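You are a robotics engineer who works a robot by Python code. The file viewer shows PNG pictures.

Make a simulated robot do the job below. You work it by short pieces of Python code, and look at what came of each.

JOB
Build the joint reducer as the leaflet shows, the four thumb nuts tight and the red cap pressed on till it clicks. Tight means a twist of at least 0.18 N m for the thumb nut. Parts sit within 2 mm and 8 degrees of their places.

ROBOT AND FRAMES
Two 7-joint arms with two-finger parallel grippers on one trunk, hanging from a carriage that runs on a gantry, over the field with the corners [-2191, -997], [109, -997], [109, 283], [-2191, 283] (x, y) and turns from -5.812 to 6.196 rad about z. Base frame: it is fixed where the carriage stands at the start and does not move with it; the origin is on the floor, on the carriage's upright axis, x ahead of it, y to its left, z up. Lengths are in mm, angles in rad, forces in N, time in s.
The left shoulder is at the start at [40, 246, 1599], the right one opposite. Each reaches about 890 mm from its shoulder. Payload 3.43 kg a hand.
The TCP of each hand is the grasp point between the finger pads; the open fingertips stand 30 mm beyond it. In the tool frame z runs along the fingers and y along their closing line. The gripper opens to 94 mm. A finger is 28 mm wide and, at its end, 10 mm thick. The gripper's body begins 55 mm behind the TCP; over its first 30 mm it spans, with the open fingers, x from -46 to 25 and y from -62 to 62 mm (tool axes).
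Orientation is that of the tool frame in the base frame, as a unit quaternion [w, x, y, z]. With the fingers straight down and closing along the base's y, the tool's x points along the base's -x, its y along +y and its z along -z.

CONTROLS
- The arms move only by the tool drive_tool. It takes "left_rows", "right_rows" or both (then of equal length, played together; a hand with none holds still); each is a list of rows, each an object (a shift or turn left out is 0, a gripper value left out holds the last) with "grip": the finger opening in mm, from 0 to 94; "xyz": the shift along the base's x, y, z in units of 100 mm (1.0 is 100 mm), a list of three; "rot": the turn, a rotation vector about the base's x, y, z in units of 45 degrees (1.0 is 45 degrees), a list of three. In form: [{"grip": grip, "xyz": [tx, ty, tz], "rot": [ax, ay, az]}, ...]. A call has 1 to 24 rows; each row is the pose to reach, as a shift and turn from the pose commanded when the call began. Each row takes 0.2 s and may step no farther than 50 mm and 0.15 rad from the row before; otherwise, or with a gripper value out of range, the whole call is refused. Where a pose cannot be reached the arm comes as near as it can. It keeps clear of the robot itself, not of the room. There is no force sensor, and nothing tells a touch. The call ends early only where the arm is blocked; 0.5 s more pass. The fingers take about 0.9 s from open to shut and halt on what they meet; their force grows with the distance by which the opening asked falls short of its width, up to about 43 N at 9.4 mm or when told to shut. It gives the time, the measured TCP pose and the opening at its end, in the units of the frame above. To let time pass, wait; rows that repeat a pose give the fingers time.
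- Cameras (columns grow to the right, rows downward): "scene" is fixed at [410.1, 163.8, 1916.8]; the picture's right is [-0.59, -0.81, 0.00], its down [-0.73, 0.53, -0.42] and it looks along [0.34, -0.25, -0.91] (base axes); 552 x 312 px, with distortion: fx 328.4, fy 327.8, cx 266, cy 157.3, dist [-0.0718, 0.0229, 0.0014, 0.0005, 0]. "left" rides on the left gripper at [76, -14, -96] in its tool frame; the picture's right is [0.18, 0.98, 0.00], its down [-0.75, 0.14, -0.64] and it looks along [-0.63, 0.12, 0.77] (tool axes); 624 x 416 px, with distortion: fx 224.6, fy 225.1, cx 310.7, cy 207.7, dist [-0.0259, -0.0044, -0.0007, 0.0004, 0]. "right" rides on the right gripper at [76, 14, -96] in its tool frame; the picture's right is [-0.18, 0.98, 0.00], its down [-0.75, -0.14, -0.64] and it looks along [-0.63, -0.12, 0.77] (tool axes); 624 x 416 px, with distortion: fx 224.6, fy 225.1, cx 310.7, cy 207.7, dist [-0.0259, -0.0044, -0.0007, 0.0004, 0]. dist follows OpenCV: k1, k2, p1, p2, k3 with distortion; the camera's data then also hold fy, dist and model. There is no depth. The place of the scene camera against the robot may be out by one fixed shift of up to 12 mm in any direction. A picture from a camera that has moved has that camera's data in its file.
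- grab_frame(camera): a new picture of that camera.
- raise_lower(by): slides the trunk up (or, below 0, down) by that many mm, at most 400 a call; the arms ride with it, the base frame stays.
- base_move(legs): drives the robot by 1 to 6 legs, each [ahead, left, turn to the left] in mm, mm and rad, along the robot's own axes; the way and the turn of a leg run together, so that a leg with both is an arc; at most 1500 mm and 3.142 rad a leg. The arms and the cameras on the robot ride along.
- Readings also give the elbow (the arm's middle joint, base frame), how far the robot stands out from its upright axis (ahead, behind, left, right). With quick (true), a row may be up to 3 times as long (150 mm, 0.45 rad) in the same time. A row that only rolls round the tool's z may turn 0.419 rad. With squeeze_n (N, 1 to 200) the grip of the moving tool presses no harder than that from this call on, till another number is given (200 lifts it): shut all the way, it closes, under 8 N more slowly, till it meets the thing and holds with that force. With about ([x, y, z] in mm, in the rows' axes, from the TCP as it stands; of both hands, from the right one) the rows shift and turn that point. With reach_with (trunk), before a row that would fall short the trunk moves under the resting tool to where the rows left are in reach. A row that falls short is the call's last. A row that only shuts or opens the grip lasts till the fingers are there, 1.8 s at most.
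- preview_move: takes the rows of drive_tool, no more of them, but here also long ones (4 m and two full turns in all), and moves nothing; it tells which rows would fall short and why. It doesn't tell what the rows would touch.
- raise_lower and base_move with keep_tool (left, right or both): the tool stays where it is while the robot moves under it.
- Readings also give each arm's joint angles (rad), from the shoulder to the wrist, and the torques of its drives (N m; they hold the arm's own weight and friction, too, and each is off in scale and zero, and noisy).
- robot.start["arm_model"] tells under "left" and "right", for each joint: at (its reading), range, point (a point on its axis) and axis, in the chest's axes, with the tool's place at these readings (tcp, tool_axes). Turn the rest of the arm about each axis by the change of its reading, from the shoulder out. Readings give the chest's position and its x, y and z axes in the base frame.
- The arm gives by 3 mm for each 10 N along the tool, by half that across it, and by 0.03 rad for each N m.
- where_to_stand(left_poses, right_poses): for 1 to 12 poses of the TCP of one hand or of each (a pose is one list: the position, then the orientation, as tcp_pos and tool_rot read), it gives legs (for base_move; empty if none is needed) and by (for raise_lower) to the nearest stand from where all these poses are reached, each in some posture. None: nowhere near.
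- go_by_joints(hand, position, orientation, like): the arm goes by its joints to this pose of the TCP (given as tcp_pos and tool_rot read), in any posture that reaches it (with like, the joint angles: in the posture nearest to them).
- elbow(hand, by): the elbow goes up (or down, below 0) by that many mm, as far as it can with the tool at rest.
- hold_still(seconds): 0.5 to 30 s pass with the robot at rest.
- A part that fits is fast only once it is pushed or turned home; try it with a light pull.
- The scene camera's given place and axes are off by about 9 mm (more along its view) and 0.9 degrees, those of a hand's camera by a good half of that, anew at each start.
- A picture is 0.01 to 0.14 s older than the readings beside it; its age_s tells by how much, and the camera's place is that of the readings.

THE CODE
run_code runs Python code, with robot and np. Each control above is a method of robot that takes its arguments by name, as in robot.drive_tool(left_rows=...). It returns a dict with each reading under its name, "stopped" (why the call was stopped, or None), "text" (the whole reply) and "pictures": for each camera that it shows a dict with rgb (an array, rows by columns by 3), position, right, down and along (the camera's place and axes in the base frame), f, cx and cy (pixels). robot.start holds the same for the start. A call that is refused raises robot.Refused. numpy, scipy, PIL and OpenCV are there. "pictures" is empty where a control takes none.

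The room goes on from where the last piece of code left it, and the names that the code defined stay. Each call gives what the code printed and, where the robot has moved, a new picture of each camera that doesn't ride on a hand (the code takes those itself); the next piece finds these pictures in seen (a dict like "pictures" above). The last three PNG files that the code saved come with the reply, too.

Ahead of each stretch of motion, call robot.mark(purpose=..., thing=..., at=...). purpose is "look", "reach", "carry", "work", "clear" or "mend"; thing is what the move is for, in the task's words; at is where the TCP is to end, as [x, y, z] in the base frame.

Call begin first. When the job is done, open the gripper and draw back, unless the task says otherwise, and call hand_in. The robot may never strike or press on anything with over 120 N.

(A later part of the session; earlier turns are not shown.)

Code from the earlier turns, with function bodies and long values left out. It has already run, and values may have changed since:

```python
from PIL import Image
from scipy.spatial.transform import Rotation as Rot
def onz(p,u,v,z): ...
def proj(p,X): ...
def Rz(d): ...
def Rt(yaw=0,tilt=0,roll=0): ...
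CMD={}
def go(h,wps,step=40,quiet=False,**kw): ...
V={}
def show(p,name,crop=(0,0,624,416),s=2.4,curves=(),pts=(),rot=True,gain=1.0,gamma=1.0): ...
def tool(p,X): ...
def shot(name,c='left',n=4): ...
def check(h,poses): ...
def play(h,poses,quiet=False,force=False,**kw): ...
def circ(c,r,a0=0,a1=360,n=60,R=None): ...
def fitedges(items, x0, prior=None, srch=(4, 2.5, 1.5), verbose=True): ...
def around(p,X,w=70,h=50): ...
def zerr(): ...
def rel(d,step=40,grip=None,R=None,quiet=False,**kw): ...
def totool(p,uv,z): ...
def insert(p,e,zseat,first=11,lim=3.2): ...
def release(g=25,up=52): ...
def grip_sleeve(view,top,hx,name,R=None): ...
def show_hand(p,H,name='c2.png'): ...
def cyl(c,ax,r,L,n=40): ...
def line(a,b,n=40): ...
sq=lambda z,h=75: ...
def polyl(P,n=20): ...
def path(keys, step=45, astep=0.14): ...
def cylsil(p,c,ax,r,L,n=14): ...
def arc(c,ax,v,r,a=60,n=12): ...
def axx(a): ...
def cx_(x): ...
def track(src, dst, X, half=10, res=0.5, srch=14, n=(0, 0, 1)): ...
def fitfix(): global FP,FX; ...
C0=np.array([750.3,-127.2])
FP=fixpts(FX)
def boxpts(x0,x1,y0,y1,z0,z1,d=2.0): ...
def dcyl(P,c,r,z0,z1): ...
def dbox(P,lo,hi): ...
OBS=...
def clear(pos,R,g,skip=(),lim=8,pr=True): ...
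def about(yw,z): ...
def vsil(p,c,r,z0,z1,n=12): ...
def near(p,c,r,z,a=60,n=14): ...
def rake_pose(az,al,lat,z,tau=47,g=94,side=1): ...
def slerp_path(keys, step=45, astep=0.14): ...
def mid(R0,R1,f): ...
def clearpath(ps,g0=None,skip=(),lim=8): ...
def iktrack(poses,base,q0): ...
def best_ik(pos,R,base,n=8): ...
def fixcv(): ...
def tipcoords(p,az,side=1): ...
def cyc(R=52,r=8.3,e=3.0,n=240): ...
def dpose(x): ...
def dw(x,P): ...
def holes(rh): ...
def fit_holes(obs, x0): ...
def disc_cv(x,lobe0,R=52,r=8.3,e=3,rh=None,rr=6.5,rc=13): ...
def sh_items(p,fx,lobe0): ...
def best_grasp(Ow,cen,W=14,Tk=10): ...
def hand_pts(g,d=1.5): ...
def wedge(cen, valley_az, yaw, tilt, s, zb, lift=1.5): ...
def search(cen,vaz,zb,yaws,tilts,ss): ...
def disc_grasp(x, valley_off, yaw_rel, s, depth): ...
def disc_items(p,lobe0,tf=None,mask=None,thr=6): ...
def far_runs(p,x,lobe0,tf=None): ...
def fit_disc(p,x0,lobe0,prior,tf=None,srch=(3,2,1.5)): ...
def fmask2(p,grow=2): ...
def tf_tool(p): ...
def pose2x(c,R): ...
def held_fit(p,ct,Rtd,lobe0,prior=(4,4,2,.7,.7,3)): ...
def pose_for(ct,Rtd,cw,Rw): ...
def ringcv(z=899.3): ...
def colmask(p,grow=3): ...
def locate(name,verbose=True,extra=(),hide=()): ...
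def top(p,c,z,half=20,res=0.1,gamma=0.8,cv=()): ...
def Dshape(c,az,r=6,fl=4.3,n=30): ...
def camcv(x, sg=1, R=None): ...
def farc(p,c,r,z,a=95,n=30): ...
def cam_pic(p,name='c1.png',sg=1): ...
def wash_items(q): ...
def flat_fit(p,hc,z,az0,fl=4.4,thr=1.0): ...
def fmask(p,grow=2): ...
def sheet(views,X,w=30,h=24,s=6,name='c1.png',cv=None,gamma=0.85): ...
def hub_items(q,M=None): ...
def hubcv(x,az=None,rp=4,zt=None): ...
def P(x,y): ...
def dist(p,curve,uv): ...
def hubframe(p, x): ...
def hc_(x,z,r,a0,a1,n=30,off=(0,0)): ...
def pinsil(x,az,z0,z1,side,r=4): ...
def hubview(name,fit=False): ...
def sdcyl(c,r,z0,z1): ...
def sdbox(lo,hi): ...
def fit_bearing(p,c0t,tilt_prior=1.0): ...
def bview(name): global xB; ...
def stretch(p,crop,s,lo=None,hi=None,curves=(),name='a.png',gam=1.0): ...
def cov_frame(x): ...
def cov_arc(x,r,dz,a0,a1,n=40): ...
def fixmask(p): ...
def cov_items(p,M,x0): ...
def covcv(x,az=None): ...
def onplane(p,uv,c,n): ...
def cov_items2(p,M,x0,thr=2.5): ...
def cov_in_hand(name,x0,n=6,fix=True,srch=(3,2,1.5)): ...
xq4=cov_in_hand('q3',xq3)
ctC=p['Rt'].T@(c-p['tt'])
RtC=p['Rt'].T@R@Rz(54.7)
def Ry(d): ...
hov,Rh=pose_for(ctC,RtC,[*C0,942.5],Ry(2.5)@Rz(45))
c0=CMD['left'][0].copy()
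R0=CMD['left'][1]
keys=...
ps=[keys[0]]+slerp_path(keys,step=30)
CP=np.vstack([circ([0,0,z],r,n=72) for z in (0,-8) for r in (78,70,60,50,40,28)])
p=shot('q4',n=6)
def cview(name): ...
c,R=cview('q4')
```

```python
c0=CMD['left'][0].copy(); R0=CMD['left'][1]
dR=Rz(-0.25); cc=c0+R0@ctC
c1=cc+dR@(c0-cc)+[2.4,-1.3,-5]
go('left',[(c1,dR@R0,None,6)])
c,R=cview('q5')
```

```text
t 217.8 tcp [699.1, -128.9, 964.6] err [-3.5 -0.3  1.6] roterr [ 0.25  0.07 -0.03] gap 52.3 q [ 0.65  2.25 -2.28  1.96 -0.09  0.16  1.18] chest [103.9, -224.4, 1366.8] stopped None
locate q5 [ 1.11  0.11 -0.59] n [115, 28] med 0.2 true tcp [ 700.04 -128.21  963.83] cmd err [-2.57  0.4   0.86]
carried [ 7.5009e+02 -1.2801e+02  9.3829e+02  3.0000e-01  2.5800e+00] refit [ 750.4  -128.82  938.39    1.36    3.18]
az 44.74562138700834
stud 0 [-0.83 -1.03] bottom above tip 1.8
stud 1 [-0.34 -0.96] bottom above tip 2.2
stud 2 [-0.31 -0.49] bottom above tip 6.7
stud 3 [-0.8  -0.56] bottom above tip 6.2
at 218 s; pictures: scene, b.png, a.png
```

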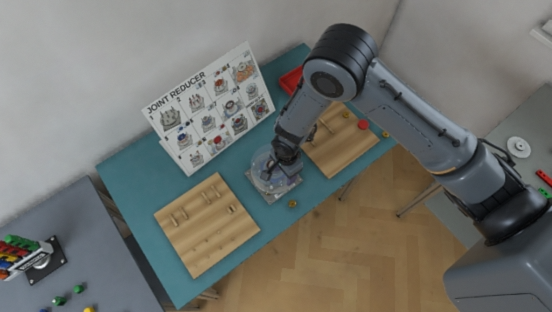

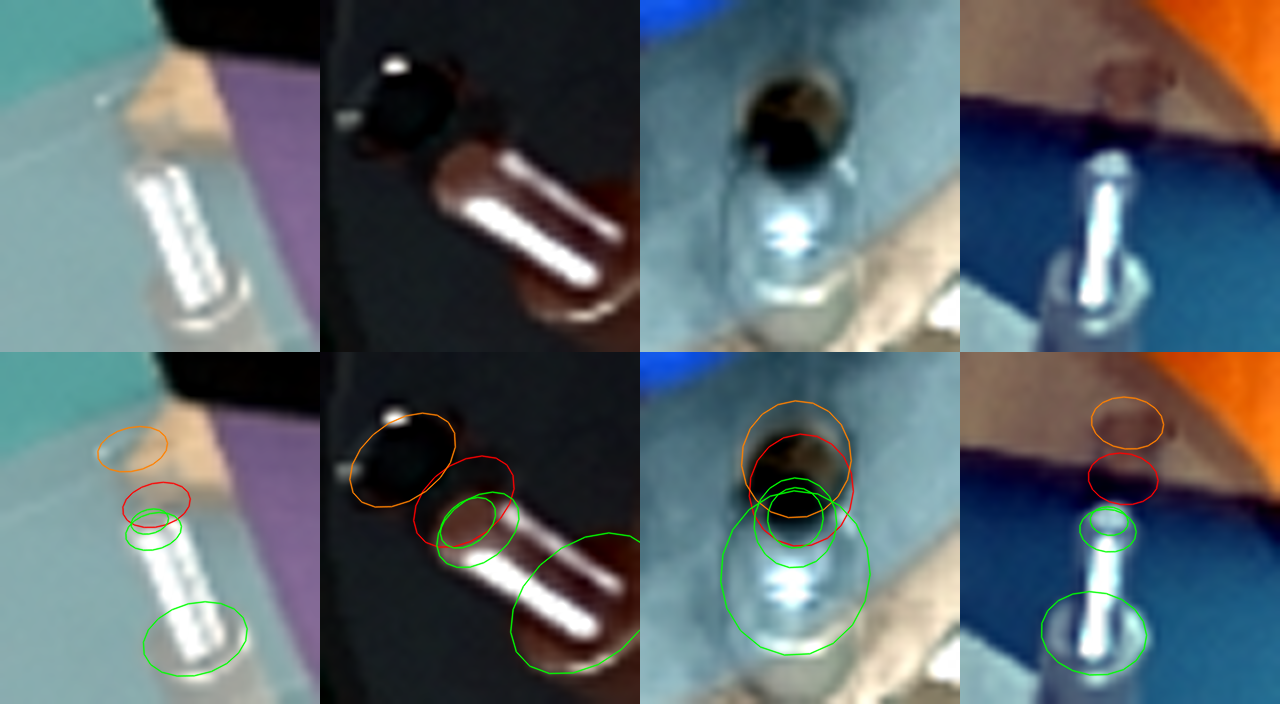

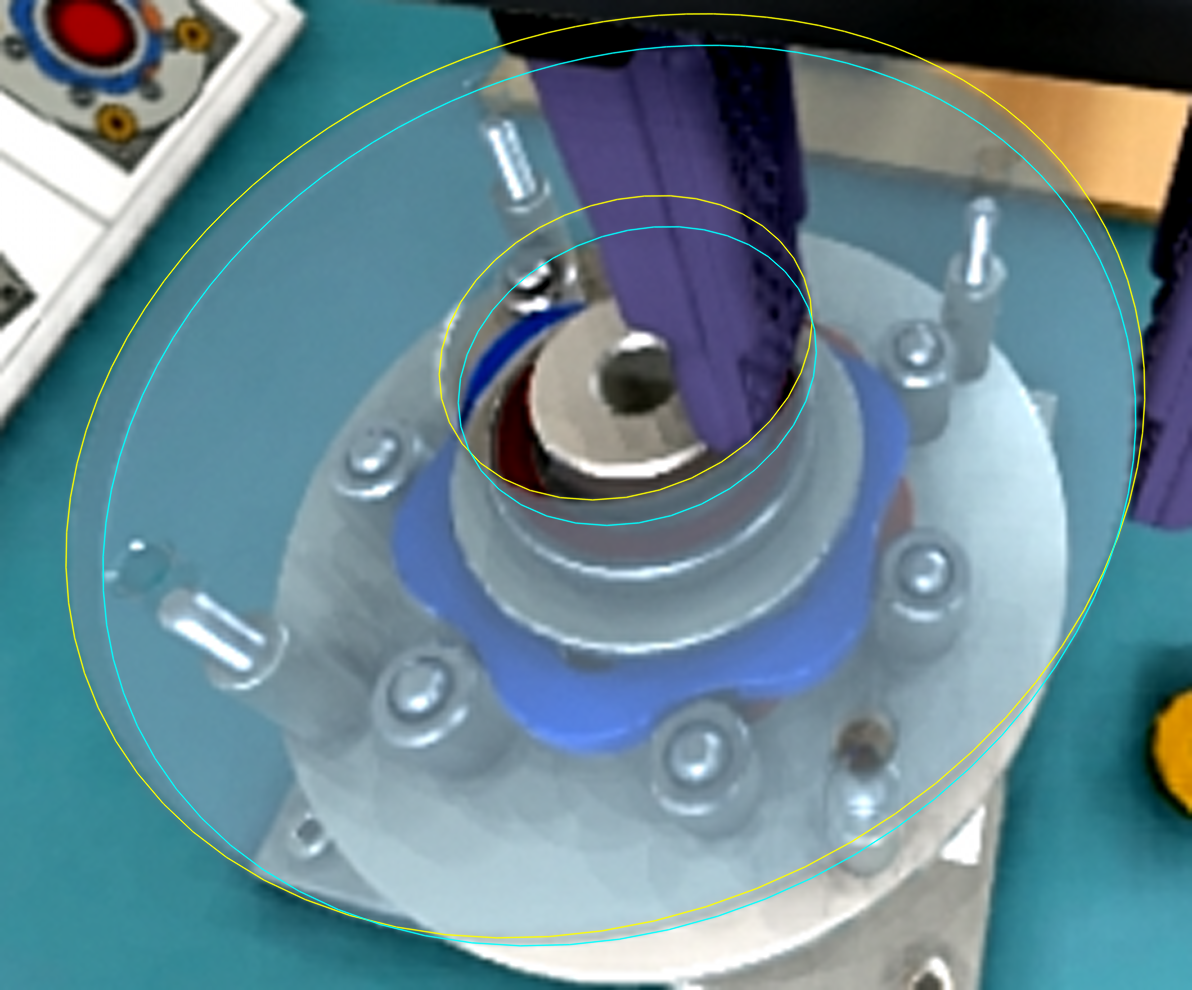

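```python
c0=CMD['left'][0].copy()
go('left',[(c0+[0.6,0.8,-2],None,None,3),(c0+[0.6,0.8,-6],None,None,2)])
print(zerr())
c,R=cview('q6')
```

```text
t 218.7 tcp [700.2, -129.0, 960.6] err [-3.  -1.2  3.6] roterr [ 0.34 -0.66  0.21] gap 52.3 q [ 0.67  2.24 -2.3   1.96 -0.08  0.14  1.18] chest [103.9, -224.5, 1367.0] stopped None
3.637323525695024
locate q6 [ 0.89  0.55 -1.28] n [114, 28] med 0.17 true tcp [ 701.1  -127.38  959.69] cmd err [-2.11  0.43  2.73]
carried [ 7.5147e+02 -1.2695e+02  9.3480e+02  3.2000e-01  1.8500e+00] refit [ 751.91 -127.75  934.82    1.23    2.44]
az 44.97220379372313
stud 0 [0.88 0.23] bottom above tip -1.1
stud 1 [0.96 0.3 ] bottom above tip -0.6
stud 2 [0.94 0.36] bottom above tip 2.6
stud 3 [0.86 0.29] bottom above tip 2.0
at 219 s; pictures: scene, b.png, a.png
```

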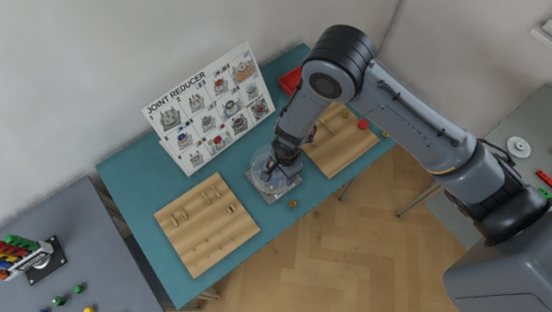

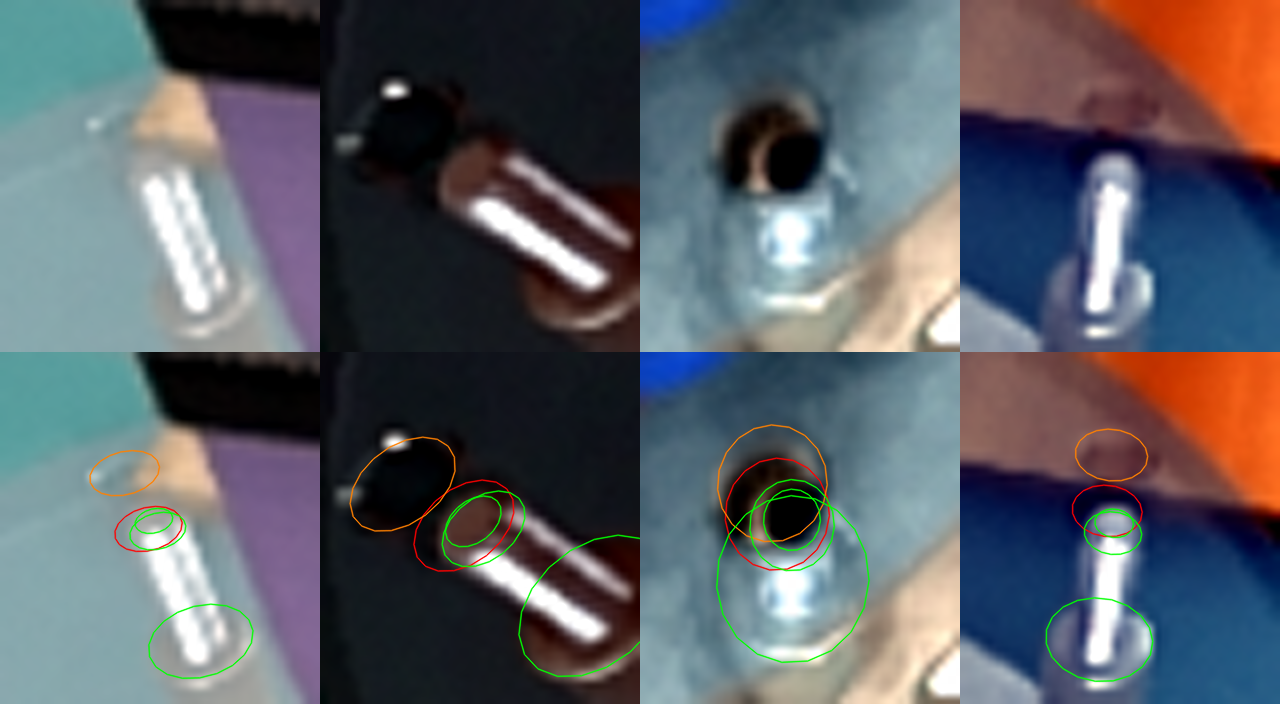

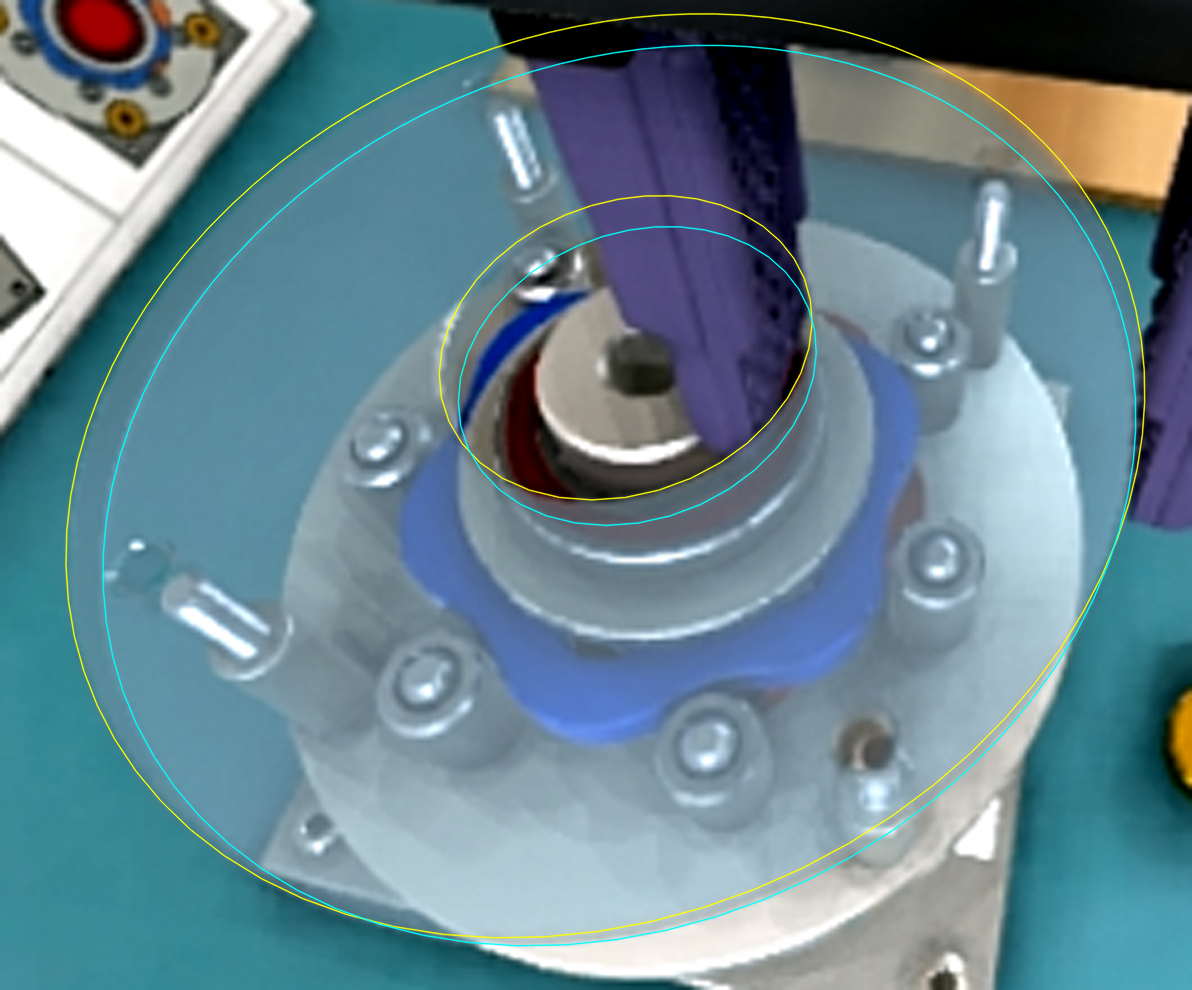

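```python
rel([-0.6,0,1.8],step=3)
print(zerr())
c,R=cview('q7')
```

```text
t 219.1 tcp [700.2, -128.9, 960.7] err [-2.4 -1.1  1.9] roterr [ 0.26 -0.58  0.21] gap 52.3 q [ 0.66  2.24 -2.29  1.96 -0.08  0.14  1.18] chest [103.9, -224.4, 1366.8] stopped None
1.937323525695092
locate q7 [ 1.03  0.6  -1.32] n [113, 28] med 0.18 true tcp [ 701.23 -127.3   959.77] cmd err [-1.38  0.51  1.  ]
carried [ 7.5157e+02 -1.2689e+02  9.3481e+02  2.9000e-01  1.9200e+00] refit [ 751.95 -127.71  934.87    1.31    2.51]
az 44.97320609446126
stud 0 [0.97 0.28] bottom above tip -1.2
stud 1 [1.05 0.35] bottom above tip -0.7
stud 2 [1.04 0.42] bottom above tip 2.6
stud 3 [0.95 0.35] bottom above tip 2.1
at 219 s; pictures: scene, b.png, a.png
```

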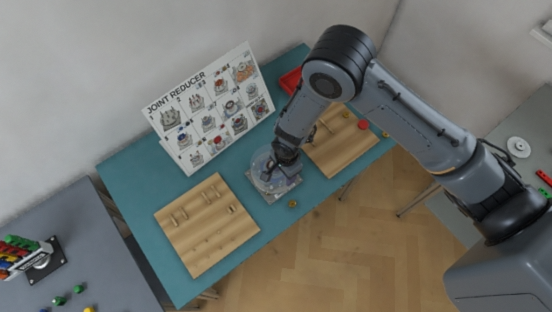

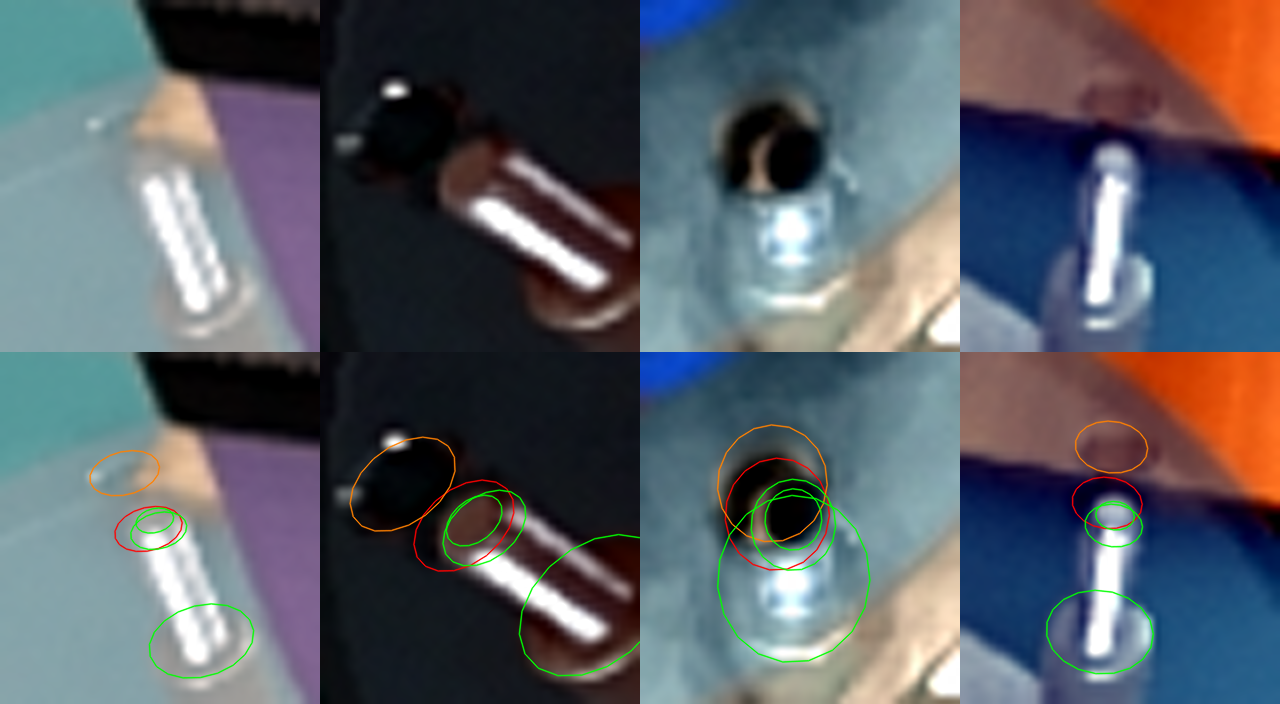

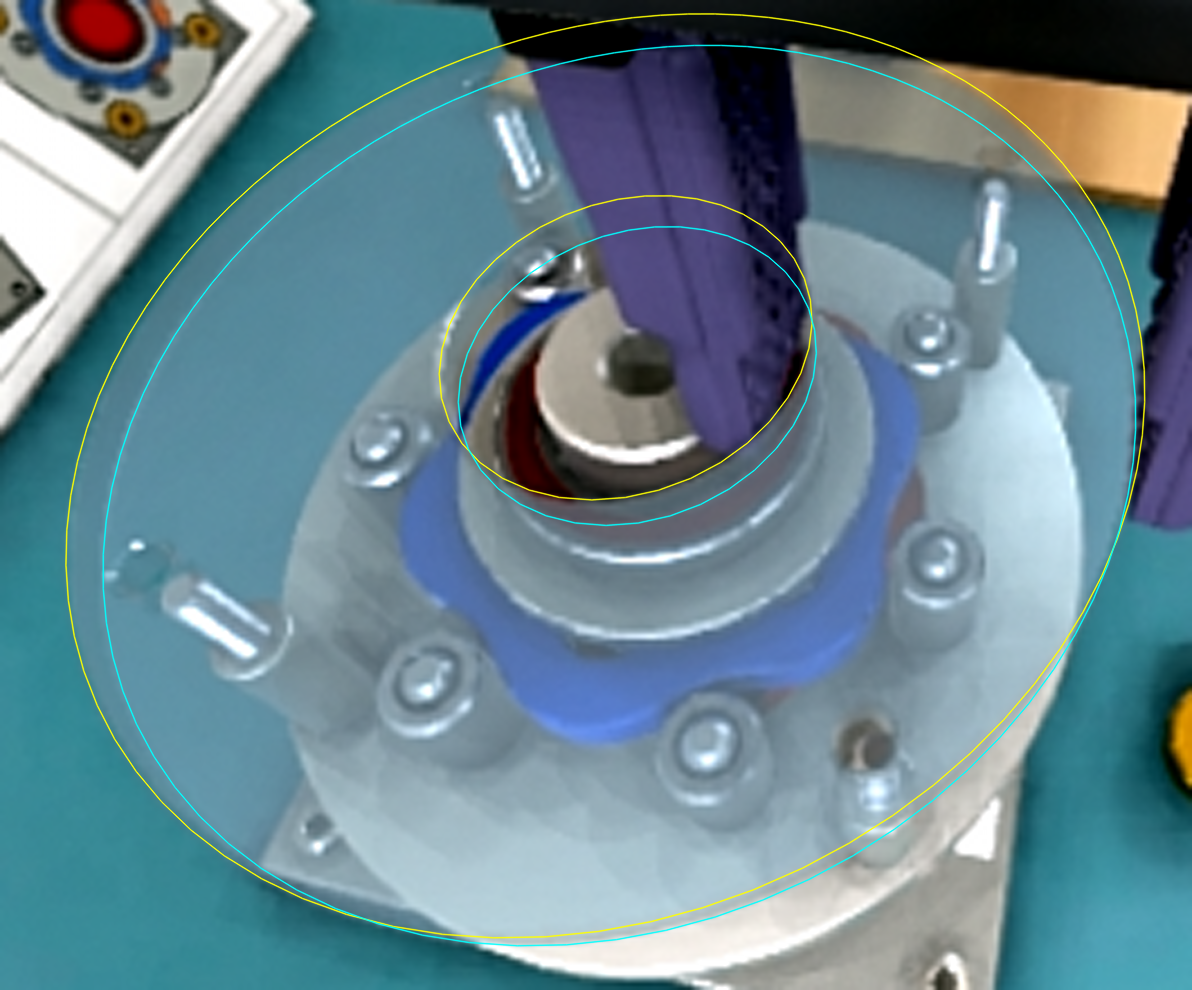

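```python
rel([-1.7,-0.3,0.6],step=3)
print(zerr())
c,R=cview('q8')
```

```text
t 219.6 tcp [698.8, -127.7, 960.2] err [-2.1  0.4  0.8] roterr [ 0.25 -0.09  0.05] gap 52.3 q [ 0.66  2.24 -2.29  1.96 -0.08  0.15  1.18] chest [104.0, -224.3, 1366.7] stopped None
0.8373235256950693
locate q8 [ 1.63 -0.31 -0.93] n [110, 26] med 0.19 true tcp [ 700.57 -127.35  959.83] cmd err [-0.34  0.76  0.47]
carried [ 7.5072e+02 -1.2713e+02  9.3449e+02  2.7000e-01  2.3600e+00] refit [ 751.05 -127.96  934.5     1.28    2.92]
az 44.77647434857213
stud 0 [-0.13 -0.13] bottom above tip -1.8
stud 1 [ 0.3  -0.06] bottom above tip -1.4
stud 2 [0.31 0.35] bottom above tip 2.6
stud 3 [-0.12  0.28] bottom above tip 2.2
at 220 s; pictures: scene, b.png, a.png
```

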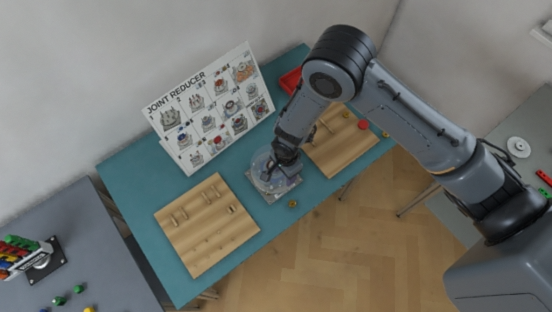

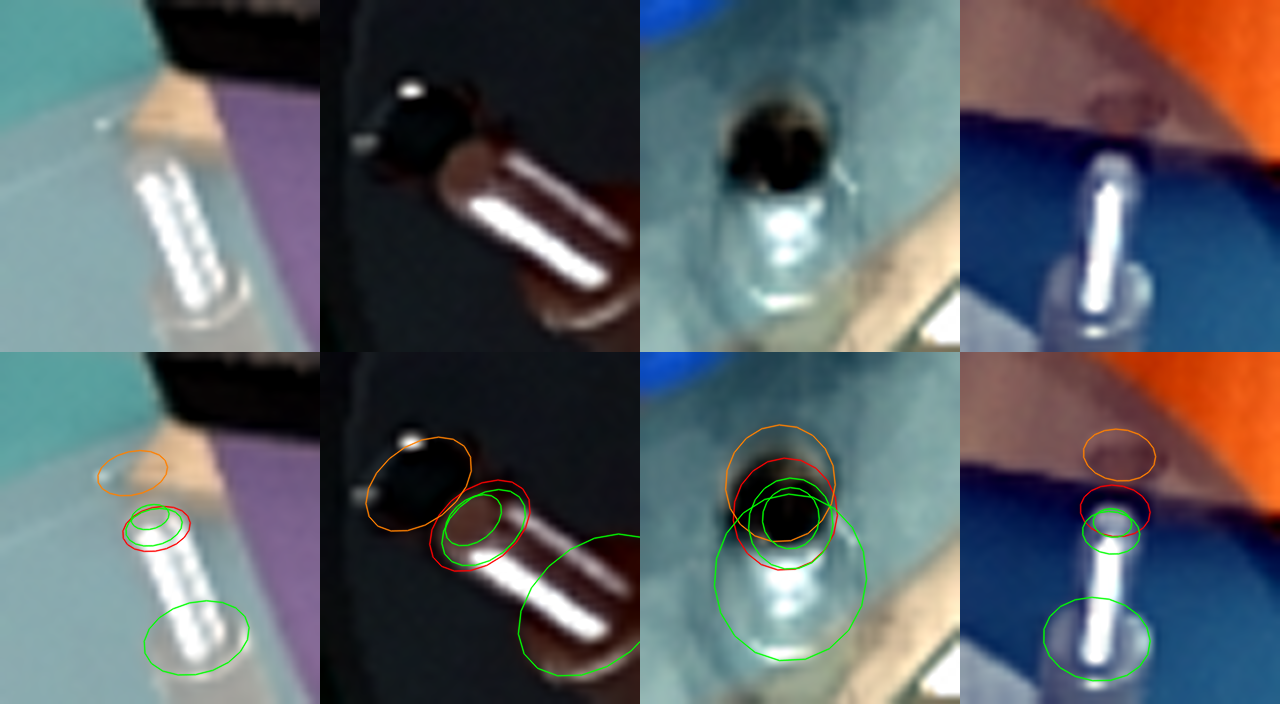

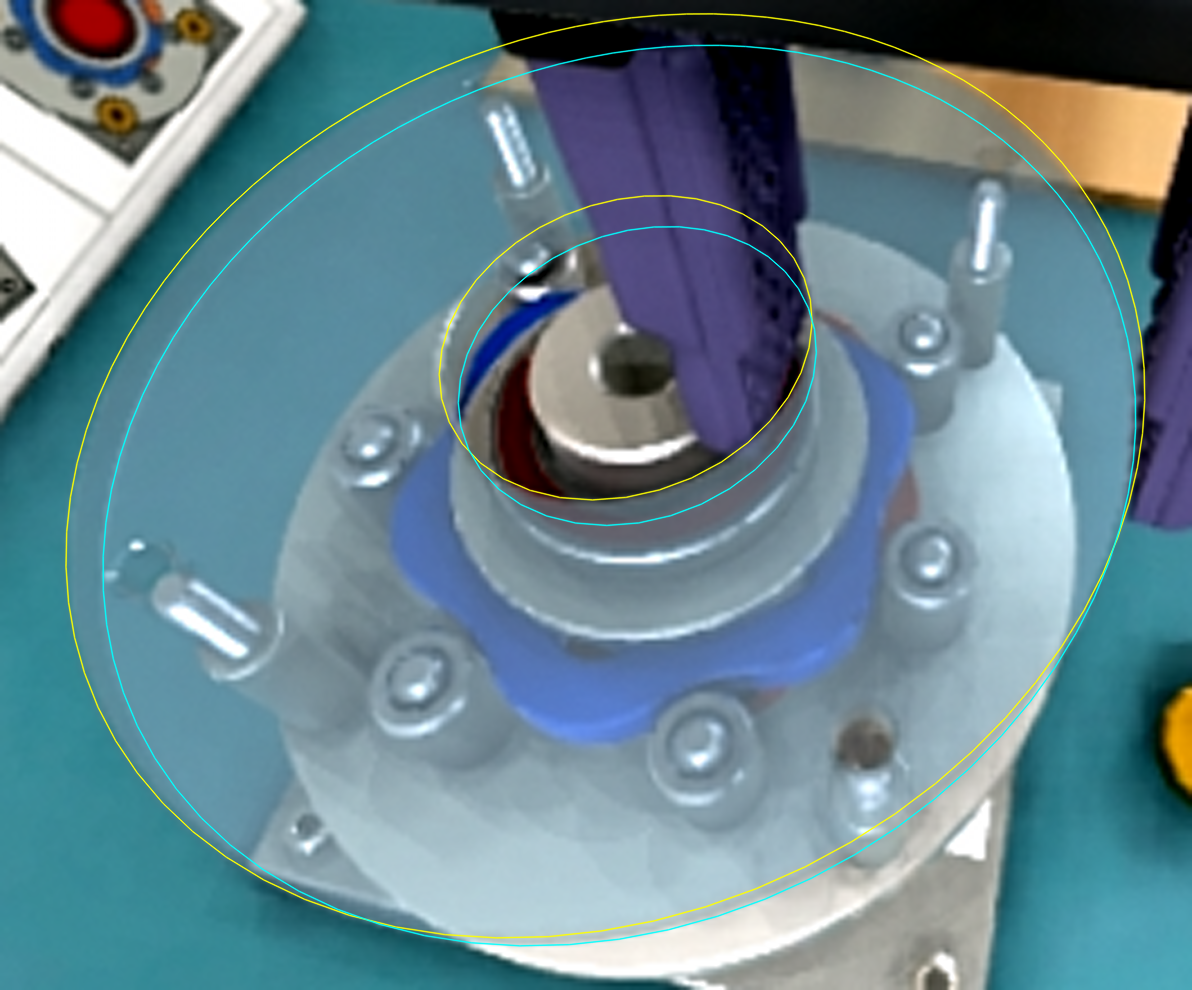

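```python
robot.mark(purpose='clear',thing='clear cover',at=[700.0,-127.5,975.0])
go('left',[(CMD['left'][0],None,60)])
p=shot('q9',n=6); locate('q9')
x0=np.array([*C0,915,0,0,78,28,8.])
stretch(p,(250,45,515,265),4.5,name='a.png',curves=covcv(x0,45))
stretch(p,(250,45,515,265),4.5,name='b.png')
```

```text
t 220.6 tcp [699.3, -127.8, 960.2] err [-1.6  0.3  0.8] roterr [ 0.09 -0.42  0.05] gap 59.9 q [ 0.66  2.24 -2.3   1.96 -0.08  0.15  1.18] chest [104.1, -224.4, 1366.8] stopped None
locate q9 [ 1.57 -0.22 -0.68] n [118, 27] med 0.15 true tcp [ 700.89 -127.55  959.91] cmd err [-0.02  0.56  0.54]
at 221 s; pictures: scene, a.png, b.png
```

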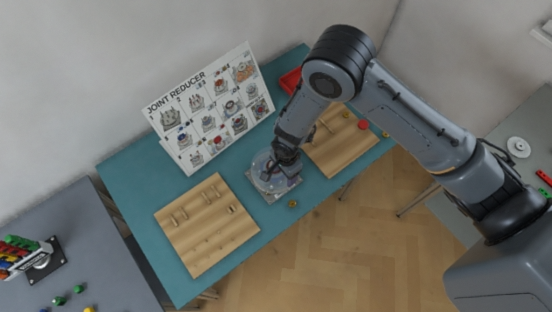

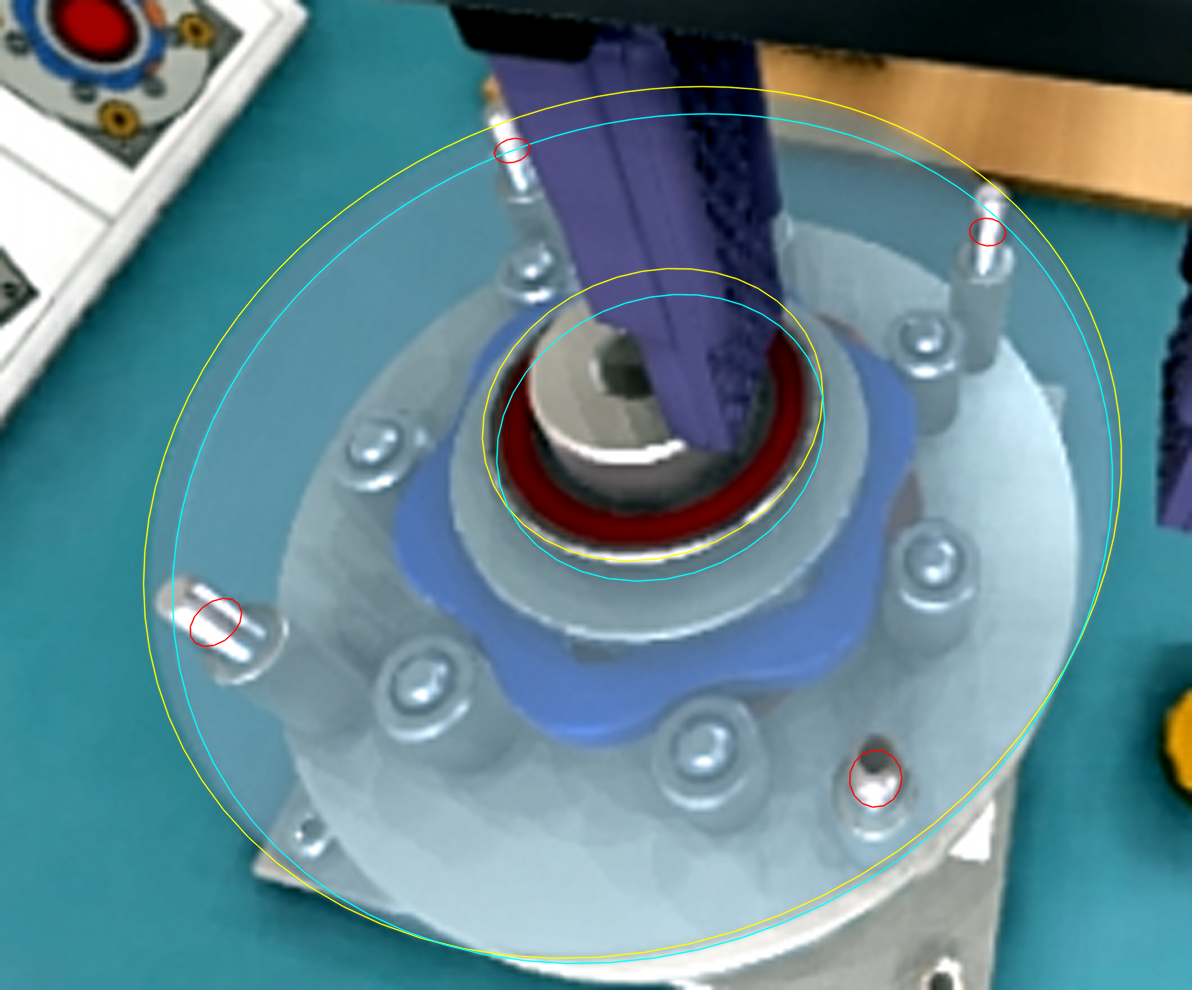

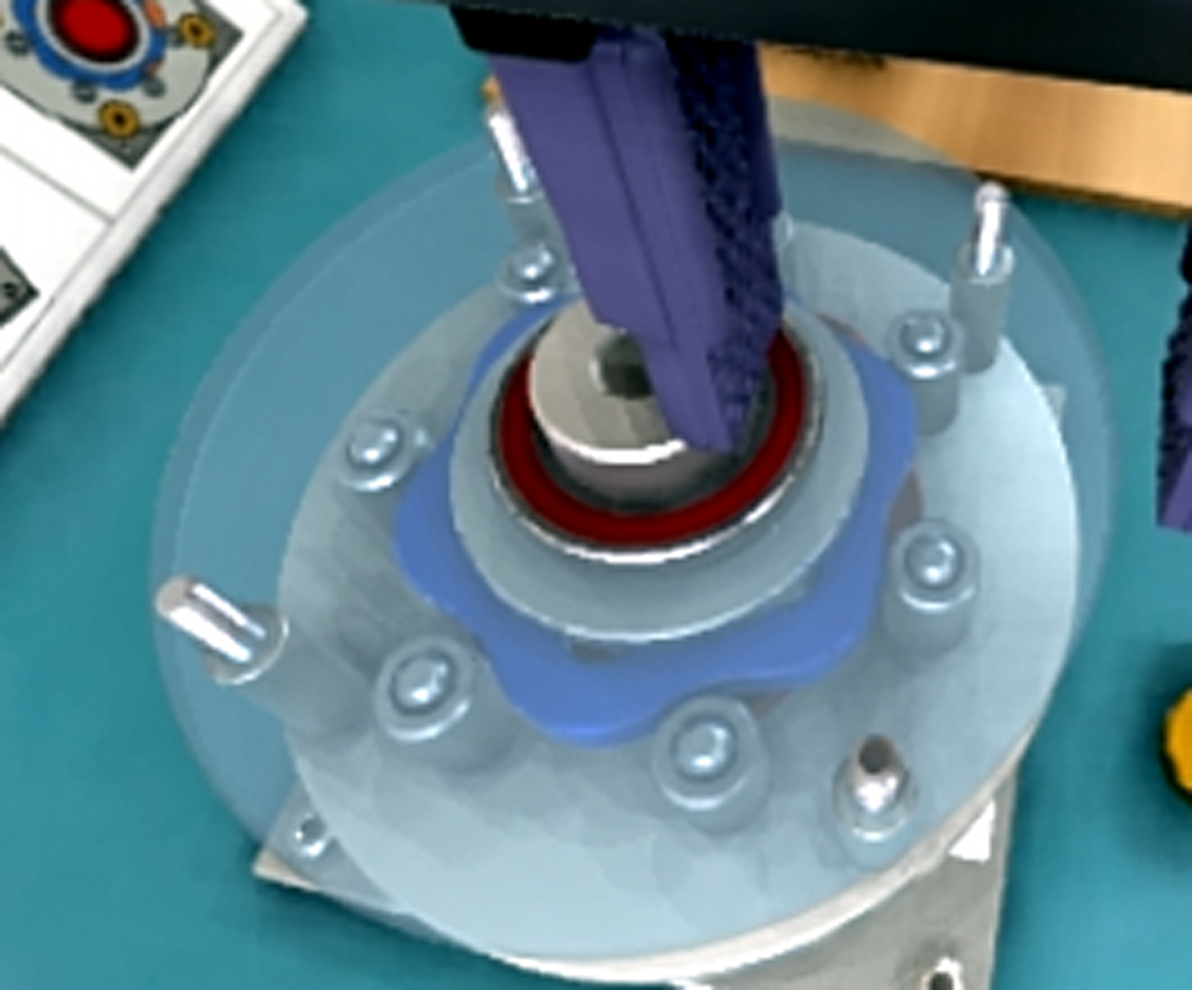

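```python
p=V['q9']
x0=np.array([*C0,913.5,0,0,78,28,8.])
xs=fitedges(cov_items2(p,fmask(p,3),x0)[:24],x0,prior=[1,1,5,3,3,.02,.1,.1],srch=(2,1.5),verbose=False); print(np.round(xs,2))
ims=[]
for nm in ['o6','p4','q4','q9']:
    p=V[nm]; cr=around(p,[633,-116.3,830],22,22)
    ims.append(show(p,None,crop=cr,s=7,gamma=.8,curves=[circ([633,-116.3,834],12.5)]))
row1=np.hstack(ims); ims=[]
for nm,X in [('o0',[783,-503,838]),('o1',[783,-503,838]),('o0',[631,-570,830]),('o2',[783,-503,838])]:
    p=V[nm]; cr=around(p,X,22,22)
    ims.append(show(p,None,crop=cr,s=7,gamma=.8))
Image.fromarray(np.vstack([row1,np.hstack(ims)])).save('a.png')
```

```text
[ 7.5066e+02 -1.2825e+02  9.1440e+02  6.2000e-01  3.7000e-01  7.8000e+01
  2.8000e+01  8.0100e+00]
at 221 s; pictures: a.png
```

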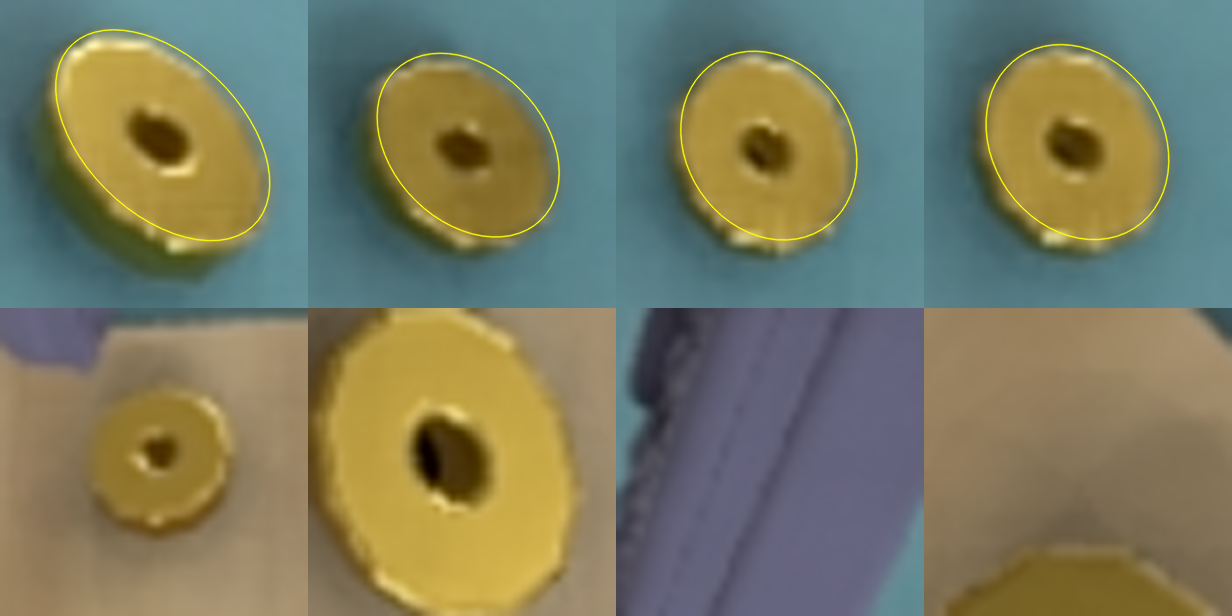

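```python
print(np.round(Rt(-58,20),3))
def holecen(p,X,w=5):
    uv=proj(p,np.array([X],float))[0]
    for it in range(3):
        u0,v0=int(round(uv[0])),int(round(uv[1])); a=np.asarray(p['rgb'],float)[v0-w:v0+w+1,u0-w:u0+w+1,:2].sum(2)
        th=(np.percentile(a,75)+a.min())/2; W=np.clip((th-a)/(th-a.min())*3+.5,0,1); yy,xx=np.mgrid[-w:w+1,-w:w+1]
        uv=np.array([u0+(W*xx).sum()/W.sum(),v0+(W*yy).sum()/W.sum()])
    return uv
YW=[1,0.3,-1]
def nut_items(p,M=None): return [(p,lambda x,p=p:farc(p,x,x[3],x[2]-.4,85,24),dict(thr=8,w=YW,sign=-1,mask=M)),(p,lambda x,p=p:near(p,x,x[3],x[2]-x[4],50,14),dict(thr=6,w=YW,sign=-1,mask=M))]
its=[]
for nm in ['o6','o7','p4','q4','q5','q9','p8']: its+=nut_items(V[nm])
xn=fitedges(its,[633,-116.3,833.5,12.7,7],srch=(2.5,1.5))
obs=[(V[nm],holecen(V[nm],xn[:3],6)) for nm in ['o6','o7','p4','q4','q5','q9','p8']]
for p_,uv in obs: print(np.round(onz(p_,*uv,xn[2]-.5),2))
OBS['cover']=sdcyl(C0,78.3,905.5,914.5)
for yaw,tilt in ((180,0),(170,0),(190,0),(160,0),(200,0),(180,-5),(0,10),(0,15),(0,20)):
    R=Rt(yaw,tilt); print(yaw,tilt,end=' '); clear(np.array([xn[0],xn[1],825])-R@np.array([0,0,29.6]),R,38,skip=('nutA','table'),lim=16)
```

```text
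[[-0.498  0.848  0.181]
 [ 0.797  0.53  -0.29 ]
 [-0.342  0.    -0.94 ]]
fit [ 633.42 -115.62  833.5    12.52    0.93] n [24, 12, 24, 11, 24, 14, 24, 14, 24, 14, 24, 14, 24, 14] med 0.17
[ 633.14 -115.8   833.  ]
[ 633.24 -115.73  833.  ]
[ 633.22 -115.4   833.  ]
[ 633.   -115.47  833.  ]
[ 632.91 -115.37  833.  ]
[ 633.11 -115.5   833.  ]
[ 633.26 -115.39  833.  ]
180 0 [ 633.4 -115.6  854.6] 38 [(5.1, 'cam', 'boss'), (8.3, 'cam', 'post2'), (13.6, 'body', 'cover')]
170 0 [ 633.4 -115.6  854.6] 38 [(5.1, 'cam', 'boss'), (13.4, 'cam', 'post2'), (13.8, 'body', 'cover')]
190 0 [ 633.4 -115.6  854.6] 38 [(5.1, 'cam', 'boss'), (8.3, 'cam', 'post2'), (9.8, 'body', 'cover')]
160 0 [ 633.4 -115.6  854.6] 38 [(5.1, 'cam', 'boss'), (10.5, 'body', 'cover'), (13.4, 'cam', 'post3'), (15.7, 'body', 'post2')]
200 0 [ 633.4 -115.6  854.6] 38 [(2.6, 'body', 'cover'), (8.3, 'cam', 'post2'), (13.2, 'f+', 'cover'), (13.5, 'f+', 'plate'), (14.3, 'cam', 'boss')]
180 -5 [ 630.8 -115.6  854.5] 38 [(14.3, 'cam', 'boss'), (14.4, 'cam', 'post2')]
0 10 [ 628.3 -115.6  854.2] 38 [(8.2, 'body', 'cover')]
0 15 [ 625.8 -115.6  853.6] 38 []
0 20 [ 623.3 -115.6  852.8] 38 []
at 221 s; pictures: none, as the robot has not moved
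```

```python
NA=np.array([633.2,-115.6,833.5])
c0=CMD['left'][0].copy(); R0=CMD['left'][1]
RA=Rt(-187,0)
preA=np.array([NA[0],NA[1],880.])
keys=[(c0+[0,0,10],R0,60),(np.array([672,-122,975.]),Rt(-115,0),50),(np.array([640,-117,955.]),Rt(-160,0),40),(preA+[0,0,35],RA,38),(preA,RA,38)]
ps=[keys[0]]+slerp_path(keys,step=36,astep=.145)
clearpath(ps,60,lim=8,skip=('nutA',)); print(len(ps),check('left',ps))
robot.mark(purpose='reach',thing='thumb nut',at=[float(NA[0]),float(NA[1]),856.0])
play('left',ps)
p=shot('r2'); locate('r2')
show(p,'a.png',s=2)
show(p,'b.png',crop=around(p,NA,45,40),s=10,gamma=.8,curves=[circ(NA,12.5),circ(NA,3)])
```

```text
14 True
t 224.4 tcp [634.6, -115.0, 878.8] err [ 1.4  0.6 -1.2] roterr [-0.11  0.12  0.23] gap 37.9 q [ 0.43  1.74 -2.51  1.94  0.5  -0.17 -0.33] chest [104.4, -224.2, 1369.2] stopped None
locate r2 [ 0.94 -0.86 -0.89] n [68, 0] med 0.1 true tcp [ 636.16 -115.33  877.81] cmd err [ 2.96  0.27 -2.19]
at 224 s; pictures: scene, a.png, b.png
```

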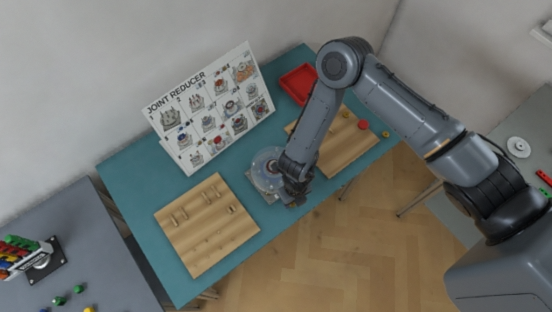

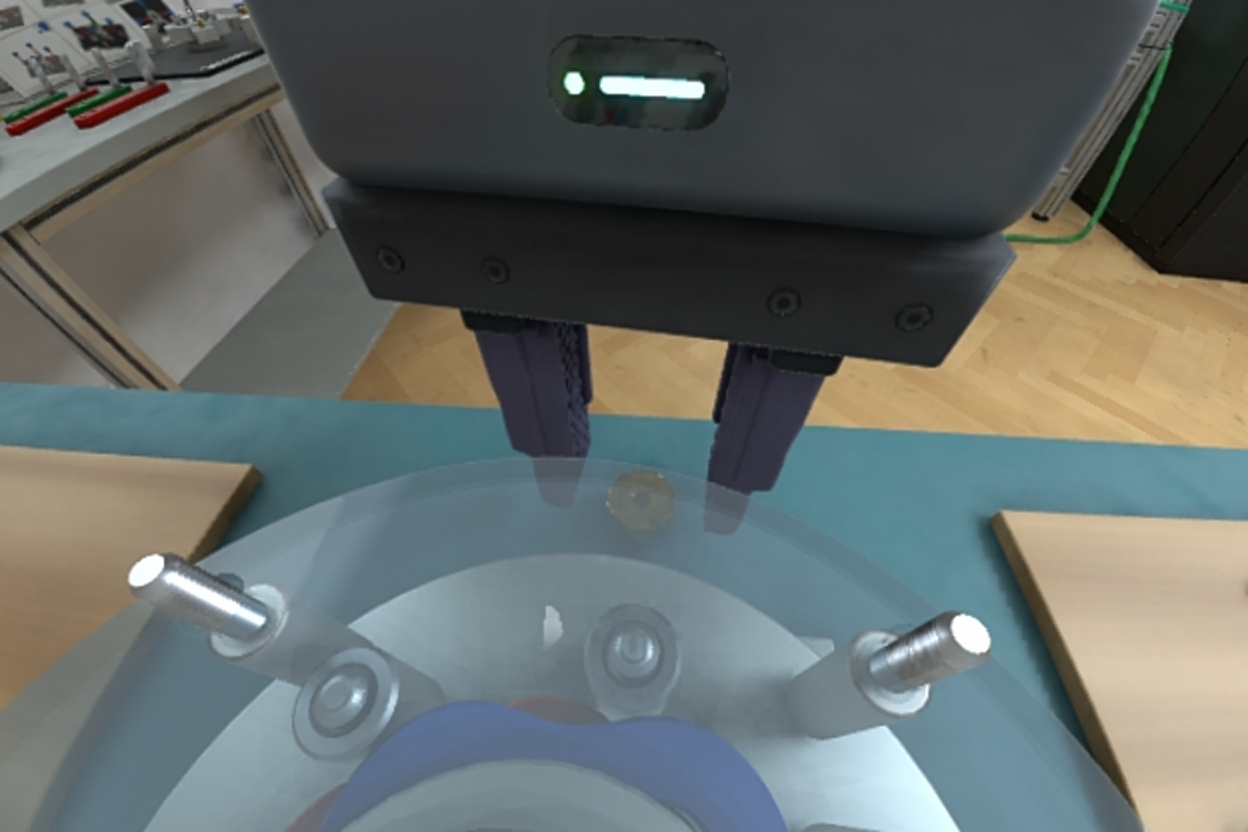

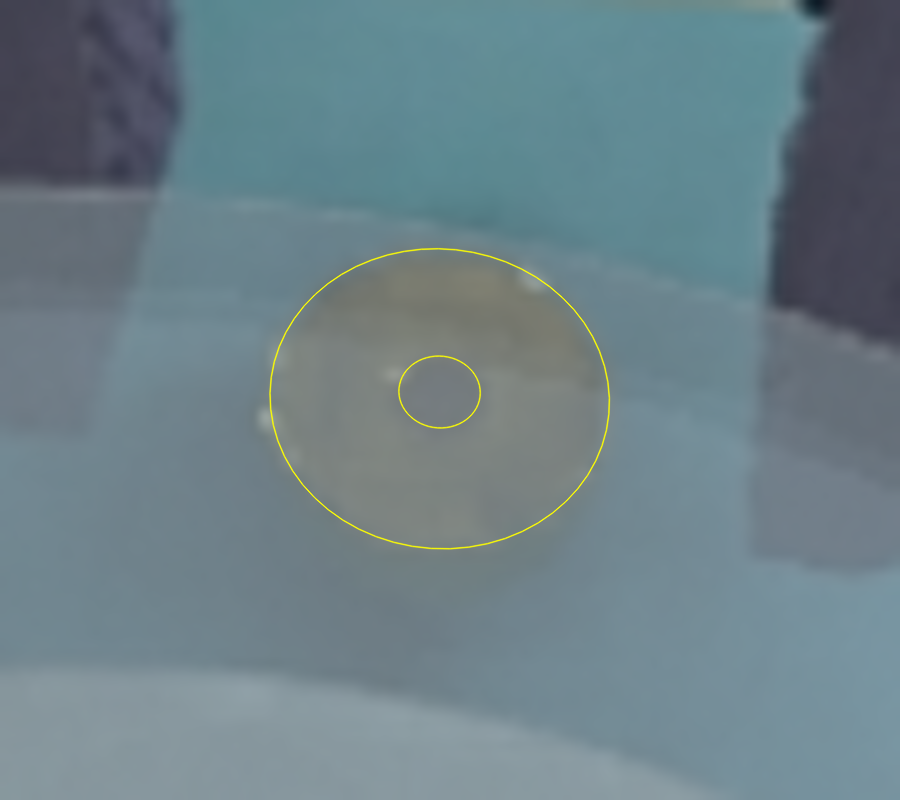

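```python
tg=np.array([NA[0]-2.6,NA[1]-0.3,857.0])-RA@np.array([0,0.35,0])
go('left',[(tg+[0,0,8],RA,38,16),(tg,RA,38,8)])
p=shot('r3'); locate('r3')
print('nut in tool',p['Rt'].T@(NA-p['tt']))
show(p,'a.png',s=2)
stretch(p,around(p,NA,45,40),10,name='b.png',curves=[circ(NA,12.5),circ(NA,3)])
```

```text
t 225.2 tcp [628.4, -115.0, 854.9] err [-2.2  0.6 -2.1] roterr [-0.11  0.12  0.23] gap 38.2 q [ 0.43  1.63 -2.55  1.88  0.56 -0.21 -0.27] chest [104.3, -224.3, 1369.2] stopped None
locate r3 [ 2.17 -0.21 -0.24] n [65, 0] med 0.11 true tcp [ 631.94 -115.05  854.91] cmd err [ 1.3   0.5  -2.09]
nut in tool [ 1.36606094  0.37648636 21.4044015 ]
at 225 s; pictures: scene, a.png, b.png
```

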